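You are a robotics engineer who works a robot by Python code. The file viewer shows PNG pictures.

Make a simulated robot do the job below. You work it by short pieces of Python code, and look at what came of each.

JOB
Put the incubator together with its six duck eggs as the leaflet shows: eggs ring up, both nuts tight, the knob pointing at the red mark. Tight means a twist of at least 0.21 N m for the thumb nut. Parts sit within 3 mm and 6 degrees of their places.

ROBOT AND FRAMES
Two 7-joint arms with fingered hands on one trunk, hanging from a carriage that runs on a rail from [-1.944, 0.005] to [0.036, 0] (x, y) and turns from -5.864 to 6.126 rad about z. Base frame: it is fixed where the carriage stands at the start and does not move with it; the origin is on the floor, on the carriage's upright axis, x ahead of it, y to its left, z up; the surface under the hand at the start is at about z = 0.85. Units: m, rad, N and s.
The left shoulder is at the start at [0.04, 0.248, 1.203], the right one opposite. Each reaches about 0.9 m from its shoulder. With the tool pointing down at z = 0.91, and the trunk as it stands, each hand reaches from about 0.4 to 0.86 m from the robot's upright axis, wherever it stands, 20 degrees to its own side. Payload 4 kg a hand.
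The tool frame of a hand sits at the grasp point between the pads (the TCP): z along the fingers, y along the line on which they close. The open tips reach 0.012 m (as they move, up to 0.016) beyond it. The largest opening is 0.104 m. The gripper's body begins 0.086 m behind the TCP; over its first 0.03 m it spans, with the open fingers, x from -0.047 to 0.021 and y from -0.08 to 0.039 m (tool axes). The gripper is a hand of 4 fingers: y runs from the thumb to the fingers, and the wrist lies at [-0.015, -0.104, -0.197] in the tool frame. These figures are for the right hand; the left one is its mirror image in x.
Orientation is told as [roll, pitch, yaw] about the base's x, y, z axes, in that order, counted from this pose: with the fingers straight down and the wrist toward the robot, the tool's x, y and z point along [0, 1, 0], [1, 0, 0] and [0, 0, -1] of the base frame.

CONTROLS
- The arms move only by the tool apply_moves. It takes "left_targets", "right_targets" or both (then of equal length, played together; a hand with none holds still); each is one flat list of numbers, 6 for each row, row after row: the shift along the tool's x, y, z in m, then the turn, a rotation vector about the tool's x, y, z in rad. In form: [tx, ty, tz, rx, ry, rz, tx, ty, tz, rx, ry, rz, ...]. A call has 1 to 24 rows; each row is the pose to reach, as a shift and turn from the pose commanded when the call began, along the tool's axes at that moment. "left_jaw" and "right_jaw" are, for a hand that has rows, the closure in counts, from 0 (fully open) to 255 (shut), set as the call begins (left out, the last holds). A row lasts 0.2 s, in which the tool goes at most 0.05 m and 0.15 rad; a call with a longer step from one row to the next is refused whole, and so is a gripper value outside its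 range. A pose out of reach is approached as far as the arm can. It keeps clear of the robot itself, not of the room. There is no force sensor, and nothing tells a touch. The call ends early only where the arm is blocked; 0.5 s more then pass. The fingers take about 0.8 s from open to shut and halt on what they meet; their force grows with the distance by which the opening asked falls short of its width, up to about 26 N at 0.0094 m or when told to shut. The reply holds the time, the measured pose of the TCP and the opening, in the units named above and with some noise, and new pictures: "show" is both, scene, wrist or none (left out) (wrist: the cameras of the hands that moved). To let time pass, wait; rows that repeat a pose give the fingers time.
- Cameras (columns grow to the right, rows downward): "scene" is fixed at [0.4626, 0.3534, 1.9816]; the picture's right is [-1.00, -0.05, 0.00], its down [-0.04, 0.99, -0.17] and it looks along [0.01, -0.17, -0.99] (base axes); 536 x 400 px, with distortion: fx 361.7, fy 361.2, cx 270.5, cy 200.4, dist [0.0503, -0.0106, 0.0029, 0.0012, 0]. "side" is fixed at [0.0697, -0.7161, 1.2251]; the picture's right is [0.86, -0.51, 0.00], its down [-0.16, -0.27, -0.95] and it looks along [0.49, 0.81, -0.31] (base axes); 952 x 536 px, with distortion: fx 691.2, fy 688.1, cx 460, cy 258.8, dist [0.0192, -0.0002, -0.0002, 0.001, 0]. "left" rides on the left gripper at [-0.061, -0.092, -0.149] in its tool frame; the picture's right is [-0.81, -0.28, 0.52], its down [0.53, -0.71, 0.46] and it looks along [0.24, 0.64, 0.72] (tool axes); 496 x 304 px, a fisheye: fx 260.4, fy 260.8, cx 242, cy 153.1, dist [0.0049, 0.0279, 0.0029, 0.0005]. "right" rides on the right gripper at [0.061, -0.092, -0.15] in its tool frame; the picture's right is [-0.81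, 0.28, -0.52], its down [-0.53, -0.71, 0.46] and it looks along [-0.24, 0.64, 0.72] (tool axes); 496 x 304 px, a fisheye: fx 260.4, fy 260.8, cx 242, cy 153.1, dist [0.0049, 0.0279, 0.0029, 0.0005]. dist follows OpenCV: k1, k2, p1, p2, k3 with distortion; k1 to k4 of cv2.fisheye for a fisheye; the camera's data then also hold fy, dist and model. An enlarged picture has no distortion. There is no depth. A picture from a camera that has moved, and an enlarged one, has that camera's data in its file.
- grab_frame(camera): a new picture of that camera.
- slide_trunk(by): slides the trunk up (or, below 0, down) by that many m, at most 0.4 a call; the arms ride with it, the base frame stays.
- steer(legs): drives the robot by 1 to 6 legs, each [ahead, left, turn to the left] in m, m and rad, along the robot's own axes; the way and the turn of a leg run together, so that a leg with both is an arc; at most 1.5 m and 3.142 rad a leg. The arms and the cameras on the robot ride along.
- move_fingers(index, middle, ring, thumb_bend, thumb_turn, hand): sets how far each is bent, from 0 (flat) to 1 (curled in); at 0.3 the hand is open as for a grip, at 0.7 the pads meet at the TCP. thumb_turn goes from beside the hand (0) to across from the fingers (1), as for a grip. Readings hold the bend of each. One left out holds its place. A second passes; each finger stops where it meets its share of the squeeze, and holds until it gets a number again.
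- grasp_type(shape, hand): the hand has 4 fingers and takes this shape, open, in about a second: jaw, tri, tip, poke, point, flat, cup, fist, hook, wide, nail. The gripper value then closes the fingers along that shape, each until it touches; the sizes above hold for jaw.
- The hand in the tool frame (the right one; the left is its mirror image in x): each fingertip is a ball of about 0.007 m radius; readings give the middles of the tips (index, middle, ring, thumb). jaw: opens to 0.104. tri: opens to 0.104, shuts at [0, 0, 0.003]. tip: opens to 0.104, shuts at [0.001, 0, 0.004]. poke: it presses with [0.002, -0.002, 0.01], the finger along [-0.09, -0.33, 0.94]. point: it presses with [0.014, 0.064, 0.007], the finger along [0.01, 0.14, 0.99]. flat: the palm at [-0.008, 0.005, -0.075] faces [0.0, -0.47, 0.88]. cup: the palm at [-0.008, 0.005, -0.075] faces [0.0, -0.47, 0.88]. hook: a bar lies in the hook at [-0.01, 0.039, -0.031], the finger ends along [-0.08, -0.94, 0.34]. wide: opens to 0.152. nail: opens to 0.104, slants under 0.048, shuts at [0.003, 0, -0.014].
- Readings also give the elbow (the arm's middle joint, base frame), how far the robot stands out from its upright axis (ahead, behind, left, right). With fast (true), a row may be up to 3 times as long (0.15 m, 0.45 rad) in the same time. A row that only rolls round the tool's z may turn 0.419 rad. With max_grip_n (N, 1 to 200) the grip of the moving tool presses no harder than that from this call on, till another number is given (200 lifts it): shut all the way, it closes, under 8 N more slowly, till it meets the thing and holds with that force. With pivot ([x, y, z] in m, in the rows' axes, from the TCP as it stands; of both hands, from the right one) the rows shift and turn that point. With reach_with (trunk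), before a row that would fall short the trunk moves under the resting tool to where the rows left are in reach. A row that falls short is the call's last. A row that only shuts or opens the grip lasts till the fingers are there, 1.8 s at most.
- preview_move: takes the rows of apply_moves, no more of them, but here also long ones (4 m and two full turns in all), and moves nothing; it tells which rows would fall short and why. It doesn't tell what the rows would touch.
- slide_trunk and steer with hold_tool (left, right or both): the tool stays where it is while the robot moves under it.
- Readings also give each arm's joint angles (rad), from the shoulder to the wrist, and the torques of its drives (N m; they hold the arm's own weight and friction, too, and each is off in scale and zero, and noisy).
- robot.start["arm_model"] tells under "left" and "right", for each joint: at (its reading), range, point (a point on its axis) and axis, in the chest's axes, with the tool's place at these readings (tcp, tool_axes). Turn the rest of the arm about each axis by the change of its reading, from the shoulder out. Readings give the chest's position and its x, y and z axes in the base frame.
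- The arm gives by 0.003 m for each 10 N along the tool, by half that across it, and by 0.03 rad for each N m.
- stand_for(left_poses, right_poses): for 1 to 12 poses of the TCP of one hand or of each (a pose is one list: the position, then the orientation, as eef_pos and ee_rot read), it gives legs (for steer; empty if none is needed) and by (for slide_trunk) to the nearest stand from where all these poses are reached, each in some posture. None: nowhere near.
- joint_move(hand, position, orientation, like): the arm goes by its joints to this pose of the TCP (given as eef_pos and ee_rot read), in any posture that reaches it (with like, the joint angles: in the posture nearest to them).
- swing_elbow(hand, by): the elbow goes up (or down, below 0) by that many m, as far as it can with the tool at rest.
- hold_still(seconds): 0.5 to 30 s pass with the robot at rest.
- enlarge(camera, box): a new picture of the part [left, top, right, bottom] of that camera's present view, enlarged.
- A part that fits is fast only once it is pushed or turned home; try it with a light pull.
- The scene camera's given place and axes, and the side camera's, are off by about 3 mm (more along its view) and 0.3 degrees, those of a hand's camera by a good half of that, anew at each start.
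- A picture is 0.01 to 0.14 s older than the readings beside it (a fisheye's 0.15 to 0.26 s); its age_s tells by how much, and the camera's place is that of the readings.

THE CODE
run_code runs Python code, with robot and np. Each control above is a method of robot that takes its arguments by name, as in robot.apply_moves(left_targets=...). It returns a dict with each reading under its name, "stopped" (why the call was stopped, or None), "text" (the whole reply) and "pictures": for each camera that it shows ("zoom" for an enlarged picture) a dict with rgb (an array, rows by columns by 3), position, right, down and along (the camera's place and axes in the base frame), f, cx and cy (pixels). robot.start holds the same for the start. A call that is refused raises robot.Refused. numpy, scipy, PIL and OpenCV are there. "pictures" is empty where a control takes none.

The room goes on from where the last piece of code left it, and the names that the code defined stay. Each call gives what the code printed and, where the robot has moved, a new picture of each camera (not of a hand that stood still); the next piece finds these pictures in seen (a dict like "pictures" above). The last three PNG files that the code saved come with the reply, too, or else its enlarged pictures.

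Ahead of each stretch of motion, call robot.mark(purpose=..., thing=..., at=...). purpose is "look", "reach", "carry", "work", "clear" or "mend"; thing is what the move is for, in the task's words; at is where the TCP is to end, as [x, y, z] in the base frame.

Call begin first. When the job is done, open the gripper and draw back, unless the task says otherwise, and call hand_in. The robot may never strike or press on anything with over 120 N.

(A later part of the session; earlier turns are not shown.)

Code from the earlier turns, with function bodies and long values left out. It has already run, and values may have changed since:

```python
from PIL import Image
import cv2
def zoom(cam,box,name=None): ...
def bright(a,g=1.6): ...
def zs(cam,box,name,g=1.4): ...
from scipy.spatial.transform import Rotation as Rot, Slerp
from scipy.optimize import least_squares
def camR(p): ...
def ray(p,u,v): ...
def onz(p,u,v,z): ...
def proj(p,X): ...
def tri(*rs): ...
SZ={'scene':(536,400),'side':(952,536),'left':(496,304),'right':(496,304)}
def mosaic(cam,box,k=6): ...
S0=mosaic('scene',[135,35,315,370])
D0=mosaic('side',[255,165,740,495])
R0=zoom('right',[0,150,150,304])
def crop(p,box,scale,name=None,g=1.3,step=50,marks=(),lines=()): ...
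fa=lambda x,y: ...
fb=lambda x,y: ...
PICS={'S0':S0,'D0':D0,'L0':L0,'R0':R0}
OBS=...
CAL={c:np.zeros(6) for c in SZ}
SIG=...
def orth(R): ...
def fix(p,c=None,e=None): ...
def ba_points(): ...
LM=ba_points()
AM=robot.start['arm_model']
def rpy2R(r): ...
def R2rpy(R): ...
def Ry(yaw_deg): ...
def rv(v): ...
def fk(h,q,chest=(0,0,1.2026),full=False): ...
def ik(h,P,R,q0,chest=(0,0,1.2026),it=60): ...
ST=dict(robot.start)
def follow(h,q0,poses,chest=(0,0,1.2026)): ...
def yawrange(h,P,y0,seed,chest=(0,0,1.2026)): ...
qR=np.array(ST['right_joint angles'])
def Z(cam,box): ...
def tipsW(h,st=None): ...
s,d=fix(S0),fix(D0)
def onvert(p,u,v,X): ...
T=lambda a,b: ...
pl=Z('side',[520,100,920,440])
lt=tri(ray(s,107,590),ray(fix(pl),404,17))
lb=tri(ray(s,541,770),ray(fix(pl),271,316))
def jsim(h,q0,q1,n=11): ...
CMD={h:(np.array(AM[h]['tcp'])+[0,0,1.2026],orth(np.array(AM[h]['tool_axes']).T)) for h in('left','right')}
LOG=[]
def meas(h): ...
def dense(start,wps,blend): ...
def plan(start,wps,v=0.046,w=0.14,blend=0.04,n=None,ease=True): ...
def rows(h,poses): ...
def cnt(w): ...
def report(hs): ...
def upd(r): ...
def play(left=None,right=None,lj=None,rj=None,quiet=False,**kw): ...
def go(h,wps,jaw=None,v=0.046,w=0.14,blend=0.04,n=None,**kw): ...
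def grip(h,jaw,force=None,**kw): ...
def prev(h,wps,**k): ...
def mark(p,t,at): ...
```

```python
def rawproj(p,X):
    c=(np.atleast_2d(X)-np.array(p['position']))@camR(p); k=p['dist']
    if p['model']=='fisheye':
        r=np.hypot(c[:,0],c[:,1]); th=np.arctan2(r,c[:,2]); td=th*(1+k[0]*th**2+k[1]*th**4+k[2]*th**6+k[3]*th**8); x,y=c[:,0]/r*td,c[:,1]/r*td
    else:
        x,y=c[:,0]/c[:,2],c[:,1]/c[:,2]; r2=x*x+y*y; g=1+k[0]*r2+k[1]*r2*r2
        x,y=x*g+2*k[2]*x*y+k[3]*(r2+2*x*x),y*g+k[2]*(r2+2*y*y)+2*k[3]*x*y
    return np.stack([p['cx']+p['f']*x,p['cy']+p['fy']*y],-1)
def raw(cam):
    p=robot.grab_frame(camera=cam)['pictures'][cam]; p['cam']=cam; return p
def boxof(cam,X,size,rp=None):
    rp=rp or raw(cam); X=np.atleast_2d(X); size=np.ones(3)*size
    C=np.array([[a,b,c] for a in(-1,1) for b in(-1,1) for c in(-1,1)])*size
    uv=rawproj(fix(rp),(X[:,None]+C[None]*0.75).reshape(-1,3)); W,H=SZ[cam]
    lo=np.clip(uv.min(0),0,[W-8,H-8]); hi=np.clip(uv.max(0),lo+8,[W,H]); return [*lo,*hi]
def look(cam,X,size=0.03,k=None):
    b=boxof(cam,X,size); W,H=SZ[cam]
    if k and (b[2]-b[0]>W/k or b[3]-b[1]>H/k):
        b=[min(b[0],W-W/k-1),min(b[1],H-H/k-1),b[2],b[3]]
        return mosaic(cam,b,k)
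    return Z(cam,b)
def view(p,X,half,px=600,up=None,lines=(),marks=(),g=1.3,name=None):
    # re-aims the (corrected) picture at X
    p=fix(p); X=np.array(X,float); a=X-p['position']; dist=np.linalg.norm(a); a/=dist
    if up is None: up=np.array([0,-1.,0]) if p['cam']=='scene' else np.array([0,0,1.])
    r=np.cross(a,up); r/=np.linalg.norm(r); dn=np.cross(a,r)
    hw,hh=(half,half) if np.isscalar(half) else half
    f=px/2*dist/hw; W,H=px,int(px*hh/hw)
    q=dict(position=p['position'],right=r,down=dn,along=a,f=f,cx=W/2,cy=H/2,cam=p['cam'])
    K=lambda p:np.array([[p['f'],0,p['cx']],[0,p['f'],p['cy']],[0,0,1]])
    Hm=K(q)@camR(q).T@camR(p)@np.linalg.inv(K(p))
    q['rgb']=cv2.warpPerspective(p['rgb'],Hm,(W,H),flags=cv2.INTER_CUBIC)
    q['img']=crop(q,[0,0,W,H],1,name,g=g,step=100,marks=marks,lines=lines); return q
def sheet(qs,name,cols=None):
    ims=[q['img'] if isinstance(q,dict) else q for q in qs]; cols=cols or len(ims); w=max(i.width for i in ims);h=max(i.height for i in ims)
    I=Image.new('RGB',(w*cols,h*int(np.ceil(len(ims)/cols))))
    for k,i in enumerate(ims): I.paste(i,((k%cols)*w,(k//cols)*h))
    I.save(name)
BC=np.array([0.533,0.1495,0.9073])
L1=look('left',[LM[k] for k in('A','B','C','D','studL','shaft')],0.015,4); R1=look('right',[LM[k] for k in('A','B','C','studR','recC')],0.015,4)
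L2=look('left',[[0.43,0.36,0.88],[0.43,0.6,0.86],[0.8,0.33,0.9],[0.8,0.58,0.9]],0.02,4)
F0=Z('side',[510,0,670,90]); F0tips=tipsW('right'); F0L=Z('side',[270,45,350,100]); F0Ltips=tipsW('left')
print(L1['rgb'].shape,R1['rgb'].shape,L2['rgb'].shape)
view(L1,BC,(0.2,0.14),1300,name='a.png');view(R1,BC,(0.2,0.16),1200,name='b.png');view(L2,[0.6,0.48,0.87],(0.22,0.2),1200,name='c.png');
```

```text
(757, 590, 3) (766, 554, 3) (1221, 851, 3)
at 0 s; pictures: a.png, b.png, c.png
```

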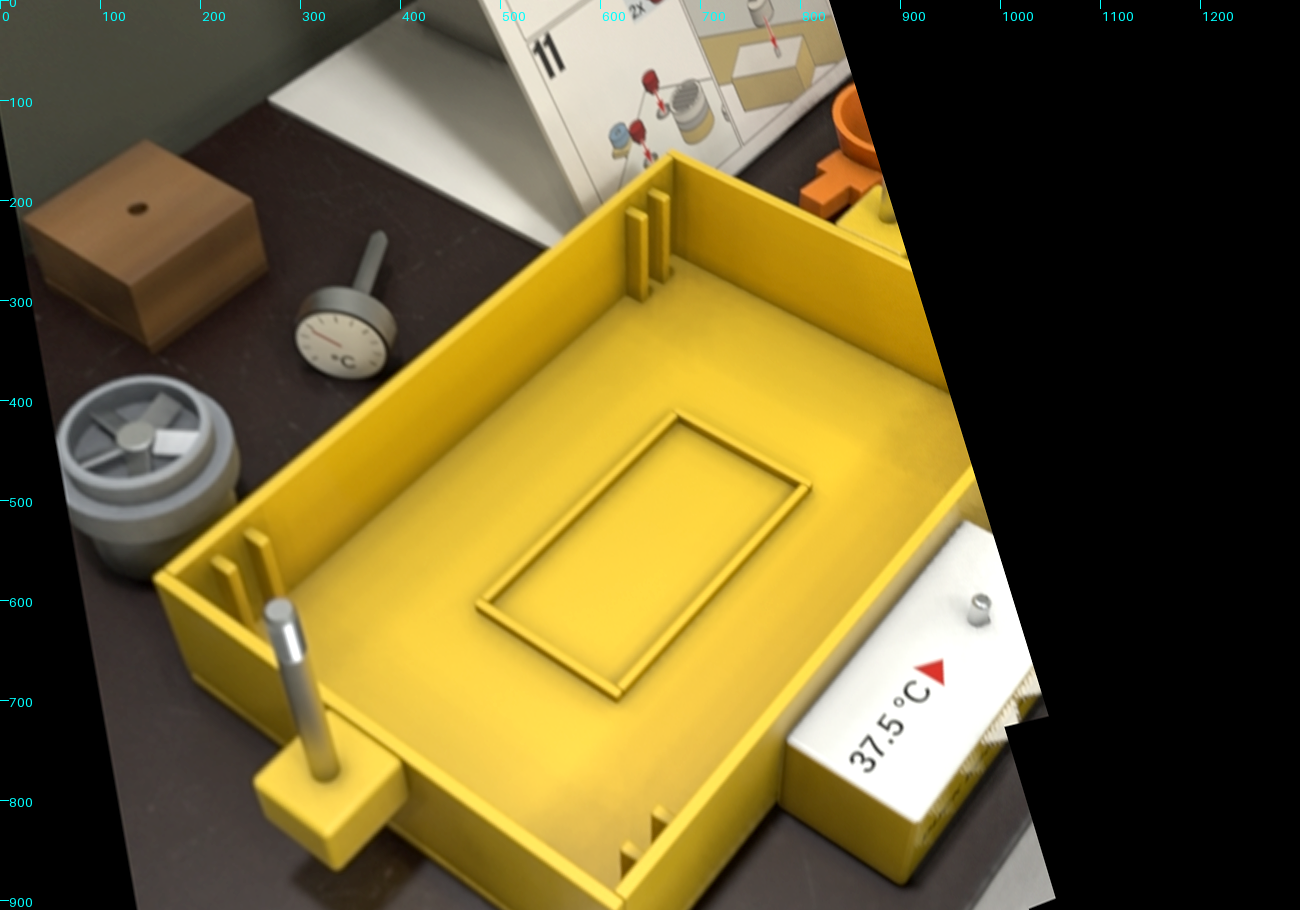

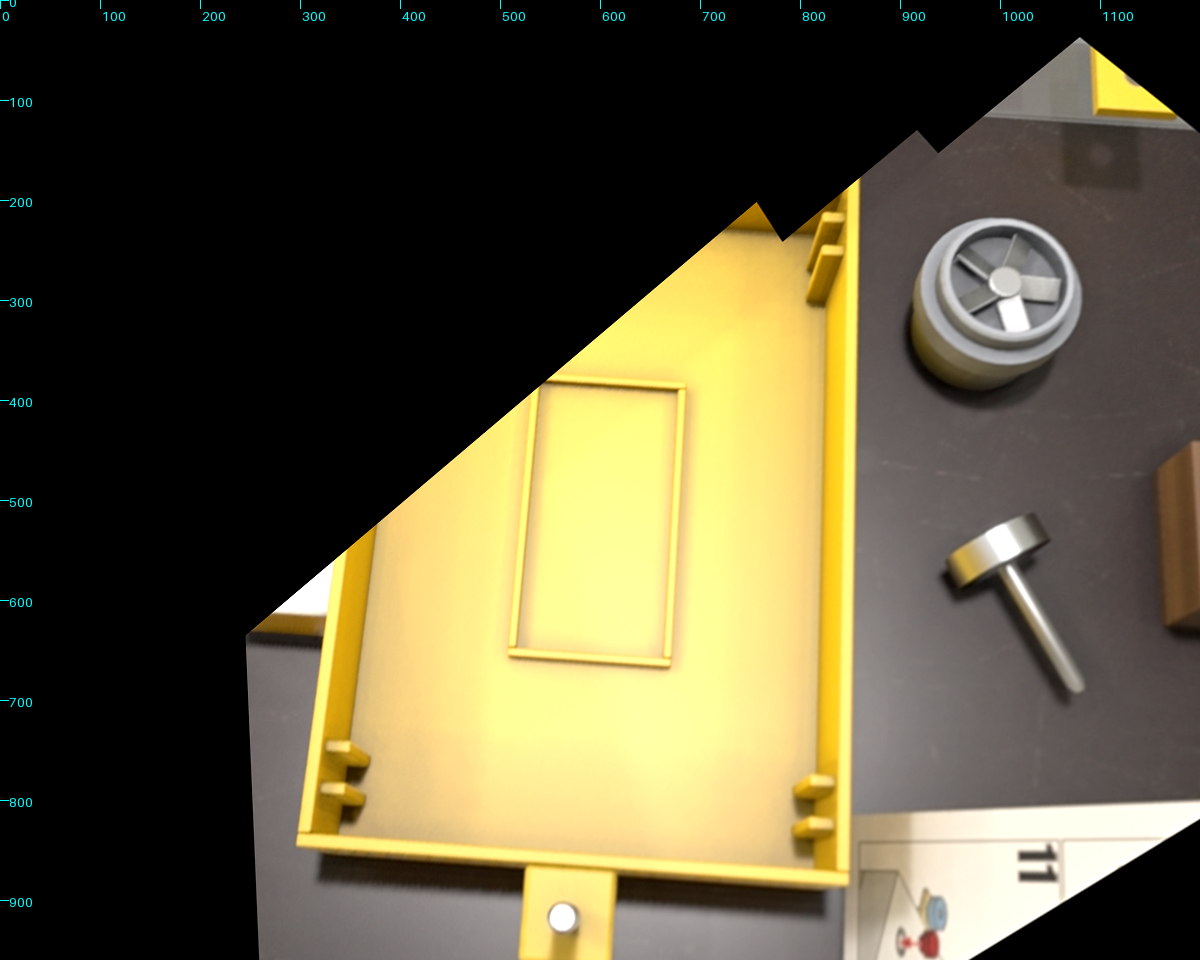

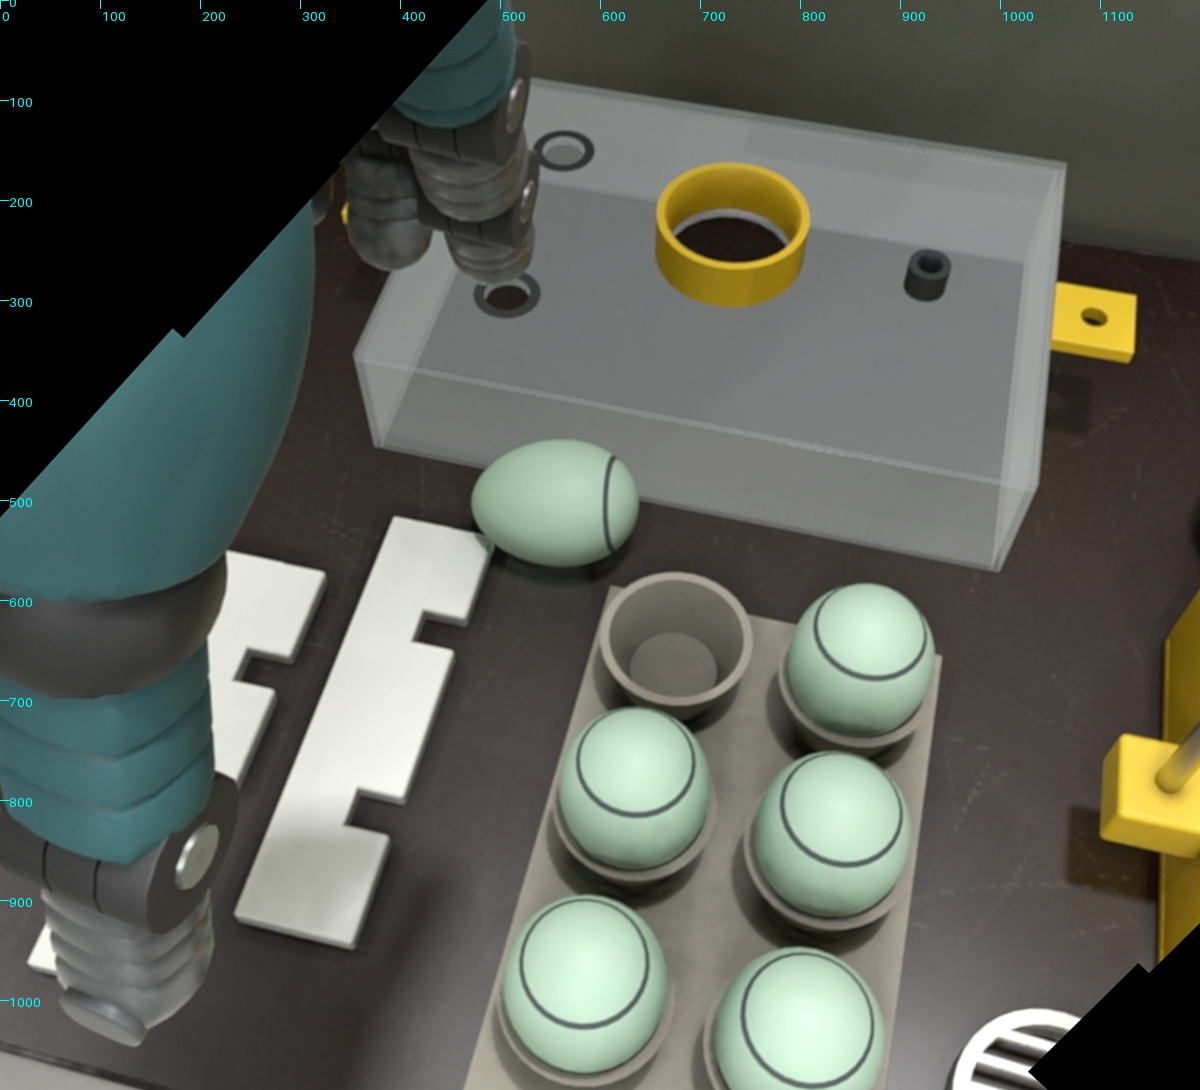

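```python
mark('reach','water tray',(0.545,-0.313,0.866))
go('right',[((0.545,-0.30,1.0),Ry(-89)),((0.545,-0.313,0.905),Ry(-89))],jaw=cnt(0.068))
X=[0.541,-0.313,0.88]
pa=look('side',X,0.08); pb=look('scene',X,0.08); pc=look('right',[0.541,-0.313,0.865],0.07,3)
TP1=dict(side=pa,scene=pb,right=pc,tips=tipsW('right'),st=dict(ST),cmd=CMD['right'])
view(pa,X,(0.08,0.055),1300,marks=tipsW('right'),name='a.png',g=1.6);view(pb,X,0.09,700,marks=tipsW('right'),name='b.png');view(pc,X,0.08,900,marks=tipsW('right'),name='c.png');
```

```text
MSG ["right joints allow a turn about the tool's z of: [4.014, -1.92]"]
right t 3.4 P [ 0.5448 -0.3104  0.9061] rpy [ -0.1   0.1 -88.9] err mm [-0.2  2.6  1.1] deg [0.11 0.12 0.08] w 0.0671 q [1.74, 0.724, -2.056, 1.67, -1.873, 1.702, -0.642]
   tips [[0.0061, 0.0409, 0.0037], [-0.0106, 0.0402, 0.0041], [-0.0271, 0.0422, 0.0002], [-0.0003, -0.0425, 0.0034]] bend [0.44, 0.44, 0.44, 0.45, 0.99] tq [19.46, -0.71, 3.72, -1.62, -0.24, 0.67, 0.4]
at 3 s; pictures: scene, right, side, a.png, b.png, c.png
```

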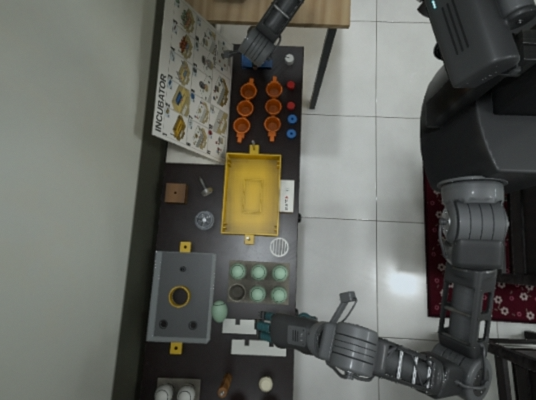

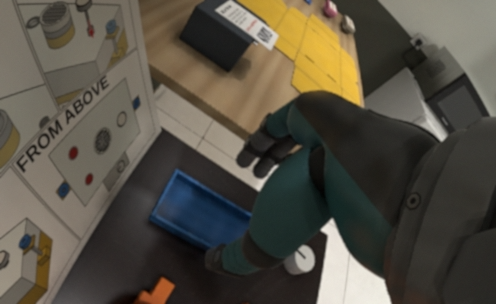

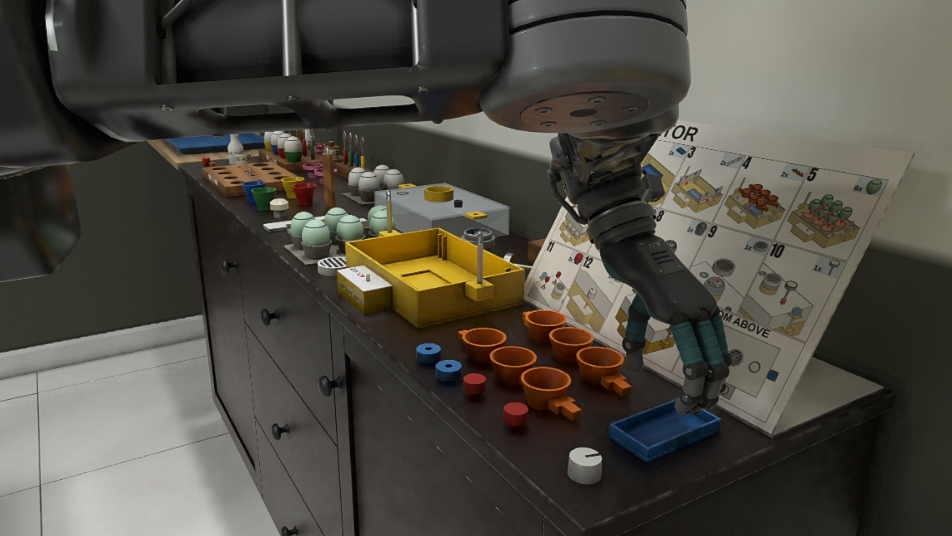

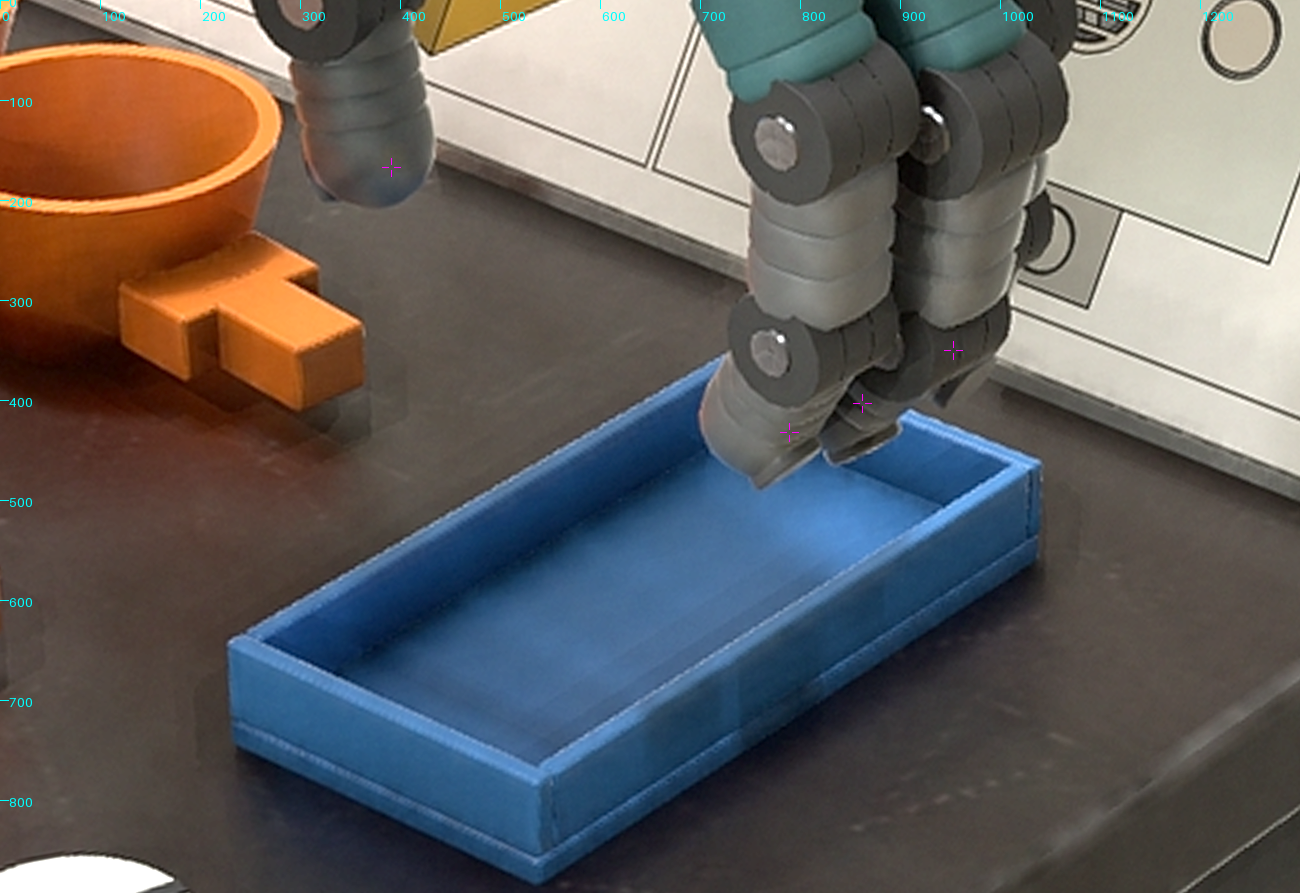

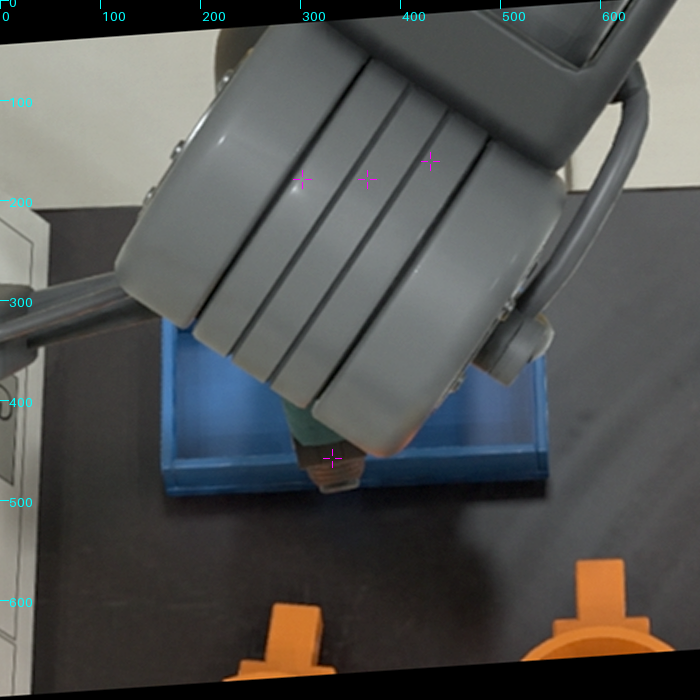

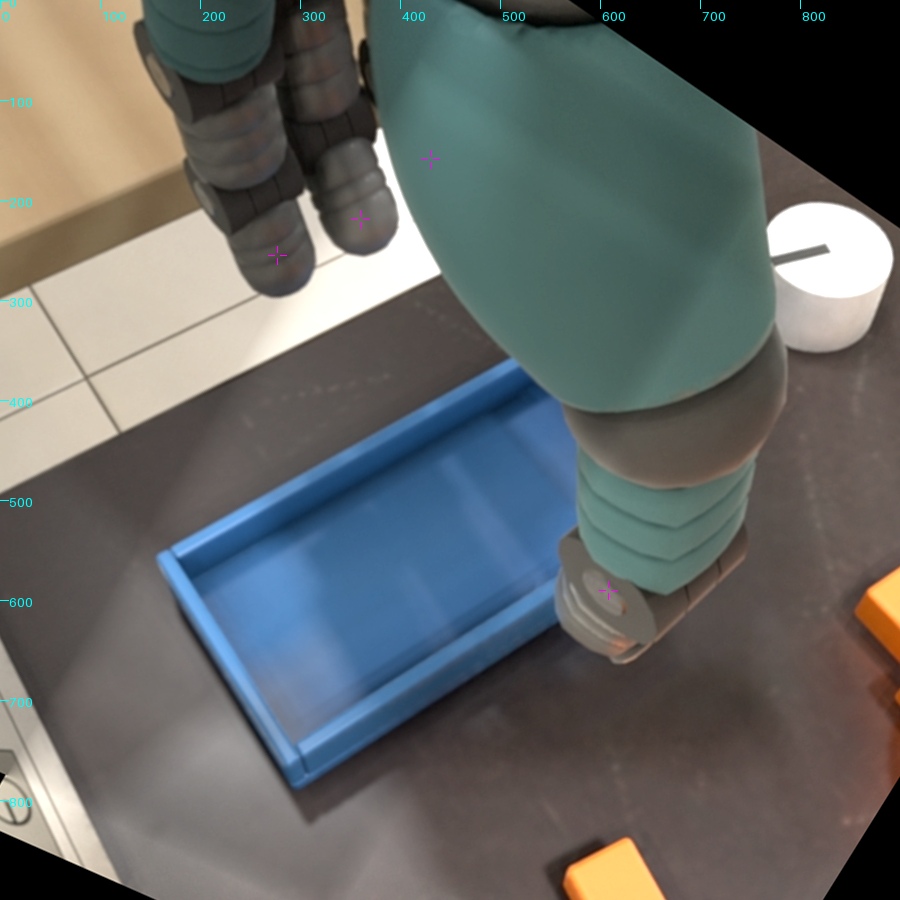

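```python
OB=[]; KNOWN={}; FR={}
def addobs(name,p,uv,q=None,sig=None,frame=None):
    # p: source picture, q: re-aimed view in which uv was picked (made with the present CAL)
    if q is None: dc=np.array([(uv[0]-p['cx'])/p['f'],(uv[1]-p['cy'])/p['f'],1.]); dc/=np.linalg.norm(dc)
    else: dc=camR(fix(p)).T@ray(q,*uv)[1]
    cam=p['cam']; fr=cam if cam in('scene','side') else (cam,tuple(np.round(p['position'],4)))
    FR.setdefault(fr,dict(cam=cam,pos=np.array(p['position'],float),R=orth(camR(p))))
    OB.append((name,fr,dc,sig or dict(scene=4e-4,side=3.5e-4,left=1.2e-3,right=1.2e-3)[cam]))
for k,o in OBS.items():
    for n,uv in o.items(): addobs(k,PICS[n],uv)
FE={}
def ba(extra=None,verbose=True):
    global LM
    names=sorted({o[0] for o in OB}); cams=list(SZ); frs=[f for f in FR if not isinstance(f,str)]
    def pose(fr,C,E):
        F=FR[fr]; c=C[F['cam']]+(E[fr] if fr in E else 0); return F['pos']+F['R']@c[:3],F['R']@rv(c[3:])
    X0=[]
    for k in names:
        if k in KNOWN: X0.append(KNOWN[k][0])
        elif k in LM: X0.append(LM[k])
        else:
            rs=[]
            for n,fr,dc,sg in OB:
                if n==k: o,R=pose(fr,CAL,{}); rs.append((o,R@dc))
            X0.append(tri(*rs)[0])
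    ni={k:i for i,k in enumerate(names)}; nf=24+6*len(frs)
    I=np.array([ni[o[0]] for o in OB]); fl=list(FR); J=np.array([fl.index(o[1]) for o in OB]); DC=np.array([o[2] for o in OB]); SG=np.array([o[3] for o in OB])
    def res(x):
        C={c:x[6*i:6*i+6] for i,c in enumerate(cams)}; E={f:x[24+6*i:30+6*i] for i,f in enumerate(frs)}; X=x[nf:].reshape(-1,3)
        P=[pose(f,C,E) for f in fl]; O=np.array([p[0] for p in P])[J]; R=np.array([p[1] for p in P])[J]
        v=np.einsum('nij,ni->nj',R,X[I]-O); v/=np.linalg.norm(v,axis=1)[:,None]
        r=[((v-DC)/SG[:,None]).ravel()]+[C[c]/SIG[c] for c in cams]+[E[f]/[6e-4,6e-4,6e-4,.0015,.0015,.0015] for f in frs]
        r+=[(X[ni[k]]-v_[0])/v_[1] for k,v_ in KNOWN.items() if k in ni]
        if extra: r.append(np.array(extra(dict(zip(names,X)))))
        return np.concatenate(r)
    x0=np.concatenate([np.concatenate([CAL[c] for c in cams]),np.zeros(6*len(frs)),np.ravel(X0)])
    s=least_squares(res,x0,x_scale=0.001,loss='soft_l1',f_scale=2.5)
    for i,c in enumerate(cams): CAL[c]=s.x[6*i:6*i+6]
    for i,f in enumerate(frs): FE[f]=s.x[24+6*i:30+6*i]
    LM.update(dict(zip(names,s.x[nf:].reshape(-1,3))))
    e=np.linalg.norm(s.fun[:3*len(OB)].reshape(-1,3),axis=1)
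    cov=np.linalg.inv(s.jac.T@s.jac); sd=np.sqrt(np.diag(cov))
    if verbose:
        print('rms',np.sqrt(np.mean(e**2)),'bad',[(OB[i][0],OB[i][1],round(e[i],1)) for i in np.where(e>3)[0]])
        for c in cams: print(c,CAL[c])
        for k in KNOWN: print(k,np.round((LM[k]-KNOWN[k][0])*1000,1),end='; ')
        print('\nsd A',sd[nf+3*ni['A']:nf+3*ni['A']+3])
qa=view(pa,X,(0.08,0.055),1300); qc=view(pc,X,0.08,900)
KNOWN['th1']=(TP1['tips'][3],0.0008); addobs('th1',pa,(370,143),qa,6e-4)
KNOWN['ix1']=(TP1['tips'][0],0.0008); addobs('ix1',pc,(275,256),qc,2e-3)
KNOWN['md1']=(TP1['tips'][1],0.0008); addobs('md1',pc,(360,216),qc,2e-3)
for k,uv in (('th0',(221,457)),('ix0',(738,448)),('md0',(812,458)),('rg0',(885,439))):
    KNOWN[k]=(F0tips[{'th0':3,'ix0':0,'md0':1,'rg0':2}[k]],0.001); addobs(k,F0,np.array(uv)/1.2,None,6e-4)
addobs('tray2',pa,(1043,462),qa); addobs('tray2',pc,(157,555),qc); addobs('tray2',S0,(644,108))
addobs('tray3',D0,fb(1245,448)); addobs('tray3',pc,(294,775),qc,2e-3); addobs('tray3',S0,(640,188))
addobs('knob',pc,(828,249),qc)
q1=view(L1,BC,(0.2,0.14),1300); q2=view(R1,BC,(0.2,0.16),1200); q3=view(L2,[0.6,0.48,0.87],(0.22,0.2),1200)
addobs('A',R1,(297,845),q2); addobs('earR',L2,(1094,317),q3); addobs('collar',L2,(733,211),q3); addobs('grom',L2,(930,265),q3)
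addobs('vent',L2,(507,294),q3); addobs('vent',S0,(352,1721)); addobs('vent',D0,fa(540,71))
addobs('fan',L1,(136,437),q1); addobs('fan',R1,(1005,281),q2); addobs('fan',S0,(415,1101))
addobs('block',L1,(138,208),q1); addobs('block',S0,(244,938)); addobs('block',R0,(369,14))
lev=lambda X:[(X['A'][2]-X['D'][2])/5e-4,(X['B'][2]-X['C'][2])/5e-4,(X['A'][2]-X['B'][2])/5e-4,(X['earR'][2]-X['earL'][2])/5e-4,(X['studR'][2]-X['studL'][2])/5e-4]
ba(lev)
for k,v in LM.items(): print(k,v)
```

```text
rms 0.9267224997061037 bad [('tray3', ('right', (np.float64(0.6058), np.float64(-0.2169), np.float64(1.058))), np.float64(3.5))]
scene [-0.001  -0.0026 -0.0073 -0.0013 -0.0048  0.0045]
side [-0.0002  0.0017 -0.0017  0.0014 -0.0017  0.0007]
left [-0.0023  0.0019  0.0027  0.0003 -0.0033  0.0011]
right [-0.     -0.0016 -0.0025  0.0024  0.0023  0.001 ]
th1 [-0.3  0.7  0.5]; ix1 [ 0.6 -1.5  0.9]; md1 [ 0.1 -1.7  1.3]; th0 [-1.   0.7 -1. ]; ix0 [-0.4  0.3 -0.8]; md0 [-0.2  0.1 -1.4]; rg0 [-0.3  0.2 -1.5]; 
sd A [0.0007 0.0008 0.0008]
A [0.4502 0.0273 0.9044]
B [0.6204 0.0271 0.9042]
C [0.6211 0.2777 0.9044]
D [0.4512 0.2783 0.9047]
studR [0.5348 0.0118 0.9762]
studL [0.536  0.2927 0.9766]
shaft [0.4275 0.1352 0.8981]
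earR [0.7243 0.3225 0.9052]
earL [0.7256 0.604  0.9056]
nut1 [ 0.4194 -0.0575  0.8646]
nut2 [ 0.4178 -0.1081  0.8643]
plug1 [ 0.4242 -0.1529  0.8669]
plug2 [ 0.4267 -0.2258  0.8665]
knob [ 0.4353 -0.3209  0.8634]
tray1 [ 0.4943 -0.3382  0.8618]
collar [0.7246 0.4629 0.9259]
grom [0.7245 0.3867 0.9173]
recC [0.5646 0.2063 0.8602]
block [0.7742 0.1566 0.8849]
fan [0.6763 0.2396 0.8959]
ix0 [ 0.6922 -0.0467  1.1865]
ix1 [ 0.5523 -0.3527  0.9032]
md0 [ 0.6943 -0.0628  1.1855]
md1 [ 0.535  -0.3524  0.9032]
rg0 [ 0.6938 -0.0805  1.1893]
th0 [ 0.5755 -0.0521  1.1879]
th1 [ 0.5434 -0.2672  0.9033]
tray2 [ 0.5936 -0.3367  0.8609]
tray3 [ 0.5935 -0.2869  0.8606]
vent [0.683  0.5418 0.9061]
at 3 s; pictures: none, as the robot has not moved
```

```python
go('right',[((0.548,-0.3125,0.862),Ry(-89.1))],v=0.025)
grip('right',255,12)
X=[0.544,-0.313,0.862]
pa=look('side',X,0.07); pc=look('right',X,0.06,3)
TP2=dict(side=pa,right=pc,tips=tipsW('right'),st=dict(ST),cmd=CMD['right'])
qa=view(pa,X,(0.075,0.05),1300,marks=tipsW('right'),name='a.png',g=1.6);qc=view(pc,X,0.075,900,marks=tipsW('right'),name='c.png')
P,R=meas('right'); print(R.T@(pc['position']-P), CMD['right'][1].T@(pc['position']-CMD['right'][0]))
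```

```text
MSG ["right joints allow a turn about the tool's z of: [4.014, -1.92]"]
right t 4.4 P [ 0.5478 -0.3118  0.863 ] rpy [  0.    0.1 -88.9] err mm [-0.2  0.7  1. ] deg [0.11 0.   0.18] w 0.0671 q [1.66, 0.693, -2.077, 1.614, -1.915, 1.635, -0.62]
   tips [[0.0061, 0.0409, 0.0037], [-0.0106, 0.0402, 0.0041], [-0.0271, 0.0422, 0.0002], [-0.0003, -0.0425, 0.0034]] bend [0.44, 0.44, 0.44, 0.45, 0.99] tq [18.98, -0.85, 4.0, -1.59, -0.26, 0.79, 0.43]
MSG ["right joints allow a turn about the tool's z of: [4.014, -1.92]"]
right t 6.1 P [ 0.5476 -0.3118  0.8633] rpy [  0.    0.1 -88.9] err mm [-0.4  0.7  1.3] deg [0.11 0.   0.18] w 0.0444 q [1.66, 0.693, -2.077, 1.614, -1.915, 1.635, -0.618]
   tips [[0.0063, 0.0295, 0.0041], [-0.011, 0.0288, 0.0038], [-0.0284, 0.0296, 0.0004], [0.0005, -0.031, 0.0021]] bend [0.53, 0.53, 0.54, 0.53, 1.0] tq [19.03, -0.97, 3.71, -1.34, -0.14, 0.82, 0.35]
[ 0.0619 -0.0927 -0.1503] [ 0.0613 -0.0932 -0.1518]
at 6 s; pictures: scene, right, side, a.png, c.png
```

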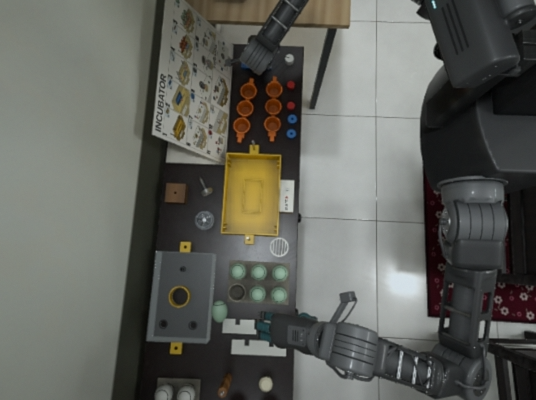

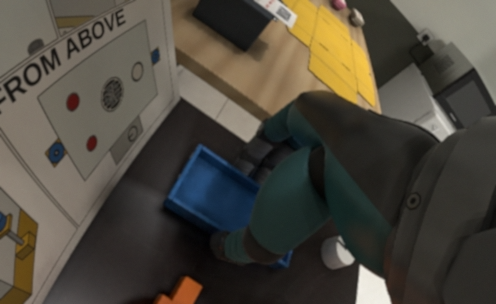

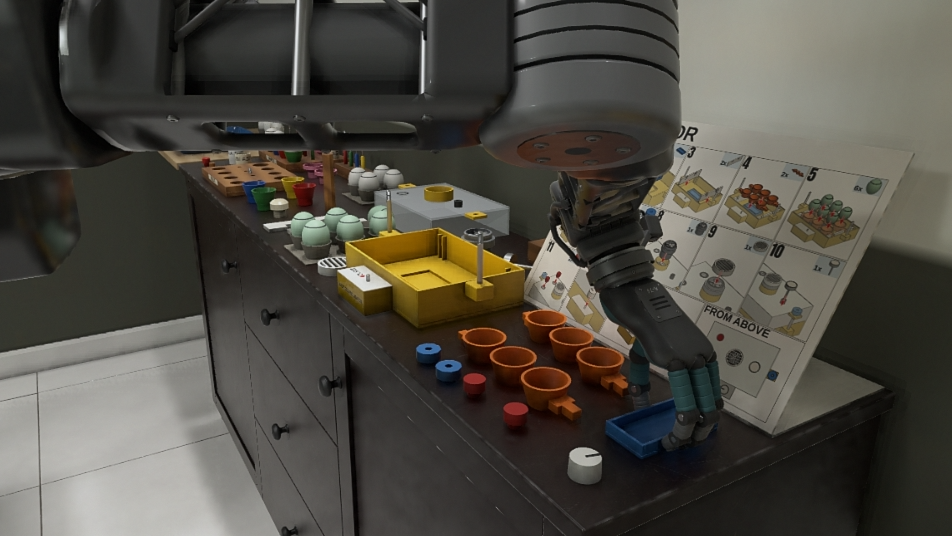

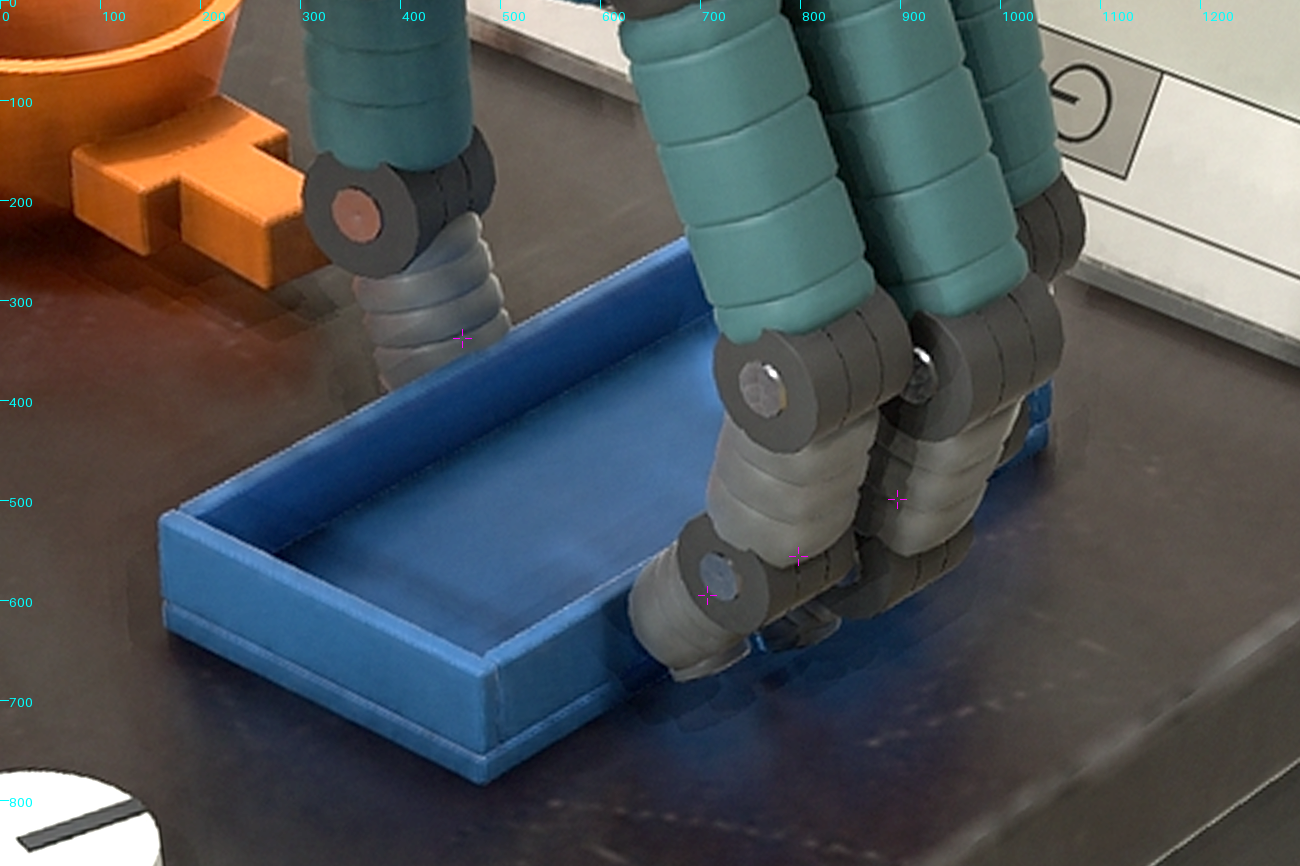

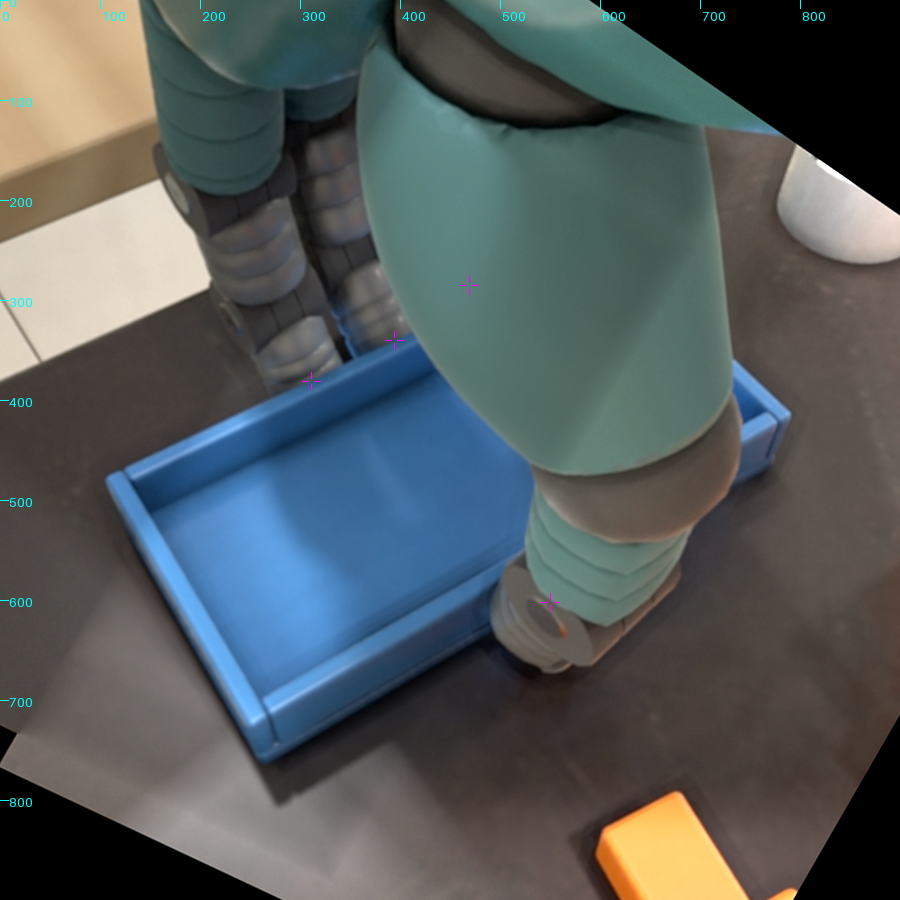

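```python
def xf(T,X): return np.asarray(X,float)@T[1].T+T[0]
def mul(A,B): return (A[0]+A[1]@B[0],A[1]@B[1])
def inv(A): return (-A[1].T@A[0],A[1].T)
def Rz(d): return rv([0,0,np.radians(d)])
def circ(r,z=0,c=(0,0),n=73): 
    t=np.linspace(0,2*np.pi,n); return np.stack([c[0]+r*np.cos(t),c[1]+r*np.sin(t),np.full(n,z)],1)
def rect(a,b,z=0,c=(0,0)): return np.array([[c[0]+sx*a,c[1]+sy*b,z] for sx,sy in((-1,-1),(1,-1),(1,1),(-1,1),(-1,-1))])
def dpoly(P,uv):
    a,b=P[:-1],P[1:]; ab=b-a; t=np.clip(((uv-a)*ab).sum(1)/np.maximum((ab*ab).sum(1),1e-12),0,1); c=a+ab*t[:,None]; dd=np.linalg.norm(uv-c,axis=1); i=dd.argmin()
    return dd[i]*np.sign(ab[i,0]*(uv-c[i])[1]-ab[i,1]*(uv-c[i])[0])
def rfit(T0,obs,sd=(.005,.005,.005,.1,.1,.1),pr=True):
    # obs: (view, pixel, point or polyline in part frame); residuals in mm at the part
    def TT(x): return (T0[0]+x[:3],rv(x[3:])@T0[1])
    def res(x):
        T_=TT(x); r=[]
        for q,uv,G in obs:
            G=np.asarray(G,float); k=np.linalg.norm(T_[0]-q['position'])/q['f']*1000/0.4*q.get('wt',1)
            if G.ndim==1: r+=list((proj(q,xf(T_,G))-uv)*k)
            else: r.append(dpoly(proj(q,xf(T_,G)),np.array(uv,float))*k)
        return np.concatenate([r,x/np.array(sd)])
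    s=least_squares(res,np.zeros(6),x_scale=[.001]*3+[.02]*3); T_=TT(s.x)
    if pr: print('fit',T_[0],'rot',np.round(Rot.from_matrix(T_[1]).as_euler('xyz',degrees=True),1),'res mm',np.round(s.fun[:-6]*.4,1))
    return T_
for k in('th0','ix0','md0','rg0','th1','ix1','md1'): KNOWN[k]=(KNOWN[k][0],0.0018)
ba(lev); print(LM['A'],LM['C'],LM['tray2'])
qa=view(pa,X,(0.075,0.05),1300);qc=view(pc,X,0.075,900)
a,b,hh=.05,.025,.014
Tt=rfit((np.array([0.544,-0.312,0.848]),np.eye(3)),[(qa,(160,514),(-a,b,hh)),(qa,(487,662),(-a,-b,hh)),(qa,(485,783),(-a,-b,0)),(qa,(1049,445),(a,-b,0)),(qc,(106,477),(a,-b,hh)),(qc,(255,729),(a,b,hh)),(qc,(265,762),(a,b,0)),(qc,(791,414),(-a,b,hh))])
Tin=mul(inv(meas('right')),Tt); print('in hand',Tin[0],Rot.from_matrix(Tin[1]).as_euler('xyz',degrees=True))
s=fix(S0); zf=LM['recC'][2]
for uv in[(654,856),(762,860),(752,1060),(643,1055)]: print('outer',onz(s,*uv,zf))
for uv in[(659,861.5),(756,865),(747,1054),(648.5,1050)]: print('inner',onz(s,*uv,zf))
BC=np.mean([LM[k] for k in 'ABCD'],0); print(BC,np.degrees(np.arctan2(*(LM['C']+LM['D']-LM['A']-LM['B'])[[0,1]])))
```

```text
rms 0.8339796321900628 bad [('tray3', ('right', (np.float64(0.6058), np.float64(-0.2169), np.float64(1.058))), np.float64(3.1))]
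scene [-0.0015 -0.0023 -0.0062  0.     -0.004   0.004 ]
side [ 0.0004  0.0017 -0.0009  0.0012 -0.0021 -0.0005]
left [-0.0015  0.0017  0.0027  0.0003 -0.0026  0.0006]
right [ 0.0005 -0.0022 -0.0025  0.0017  0.0026 -0.0008]
th1 [-0.2  0.7  0.8]; ix1 [ 0.6 -2.6  1.9]; md1 [-0.1 -2.7  2.3]; th0 [-1.2  0.8 -1.5]; ix0 [-0.7  0.5 -1.2]; md0 [-0.4  0.3 -1.9]; rg0 [-0.5  0.4 -2. ]; 
sd A [0.0008 0.0009 0.0011]
[0.45   0.0263 0.9045] [0.6206 0.2765 0.9044] [ 0.5932 -0.3373  0.8617]
fit [ 0.5432 -0.3109  0.8495] rot [ 0.5  0.2 -2.1] res mm [ 1.  -1.1  0.2  0.7  0.5 -0.8  2.4 -0.6  2.2  0.6  0.4 -0.8  1.   0.1  0.2  1.3]
in hand [-0.0044 -0.0009  0.0138] [-179.5798   -0.2164    3.1633]
outer [0.5641 0.0977 0.8603]
outer [0.5062 0.0975 0.8603]
outer [0.5065 0.2057 0.8603]
outer [0.5641 0.2054 0.8603]
inner [0.5613 0.1006 0.8603]
inner [0.5093 0.1004 0.8603]
inner [0.5093 0.2026 0.8603]
inner [0.5614 0.2026 0.8603]
[0.5354 0.1515 0.9044] 0.1663019649575853
at 6 s; pictures: none, as the robot has not moved
```

```python
TB=(np.array([0.5354,0.1515,0.8563]),Rz(-0.1))   # base frame of the incubator, origin on its floor
def level(Tin):
    return Tin
Tgoal=(np.array([0.5353,0.1516,0.8563]),Rz(89.9))
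H=mul(Tgoal,inv(Tin)); yaw=np.degrees(R2rpy(H[1]))[2]; print(H[0],np.degrees(R2rpy(H[1])))
mark('carry','water tray',H[0])
go('right',[((0.548,-0.3125,0.93),Ry(-89.1)),((0.53,-0.05,1.03),Ry(-30)),((H[0][0],H[0][1]-0.04,1.03),Ry(yaw)),((H[0][0],H[0][1],0.96),Ry(yaw)),(H[0]+[0,0,0.012],Ry(yaw))],v=0.048,blend=0.035)
X=np.array([0.535,0.1515,0.87])
def snap(X,half,cams=('right','left','scene','side'),px=760,k=3,lines=(),marks=(),name='a.png',cols=2,g=1.3):
    global PS,Q
    PS={c:look(c,X,half*1.0,k if c in('left','right') else None) for c in cams}
    Q={c:view(PS[c],X,half,px,lines=lines,marks=marks,g=g) for c in cams}; sheet(list(Q.values()),name,cols); return Q
snap(X,0.075);
```

```text
[0.5359 0.156  0.8701] [ 0.1929 -0.4315  3.0633]
MSG ["right joints allow a turn about the tool's z of: [0.873, -1.047]"]
right t 10.0 P [0.5374 0.1563 0.8832] rpy [0.1 0.1 2.9] err mm [1.5 0.3 1.1] deg [ 0.05  0.12 -0.14] w 0.0434 q [1.408, -0.049, -1.731, 1.365, -2.358, 1.318, -1.607]
   tips [[0.0063, 0.0295, 0.0041], [-0.011, 0.0288, 0.0038], [-0.027, 0.0281, 0.0002], [-0.0011, -0.0307, 0.0031]] bend [0.53, 0.53, 0.54, 0.55, 1.0] tq [18.34, -1.32, 4.37, 0.57, -0.47, 0.0, 0.38]
at 10 s; pictures: scene, right, side, a.png
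```

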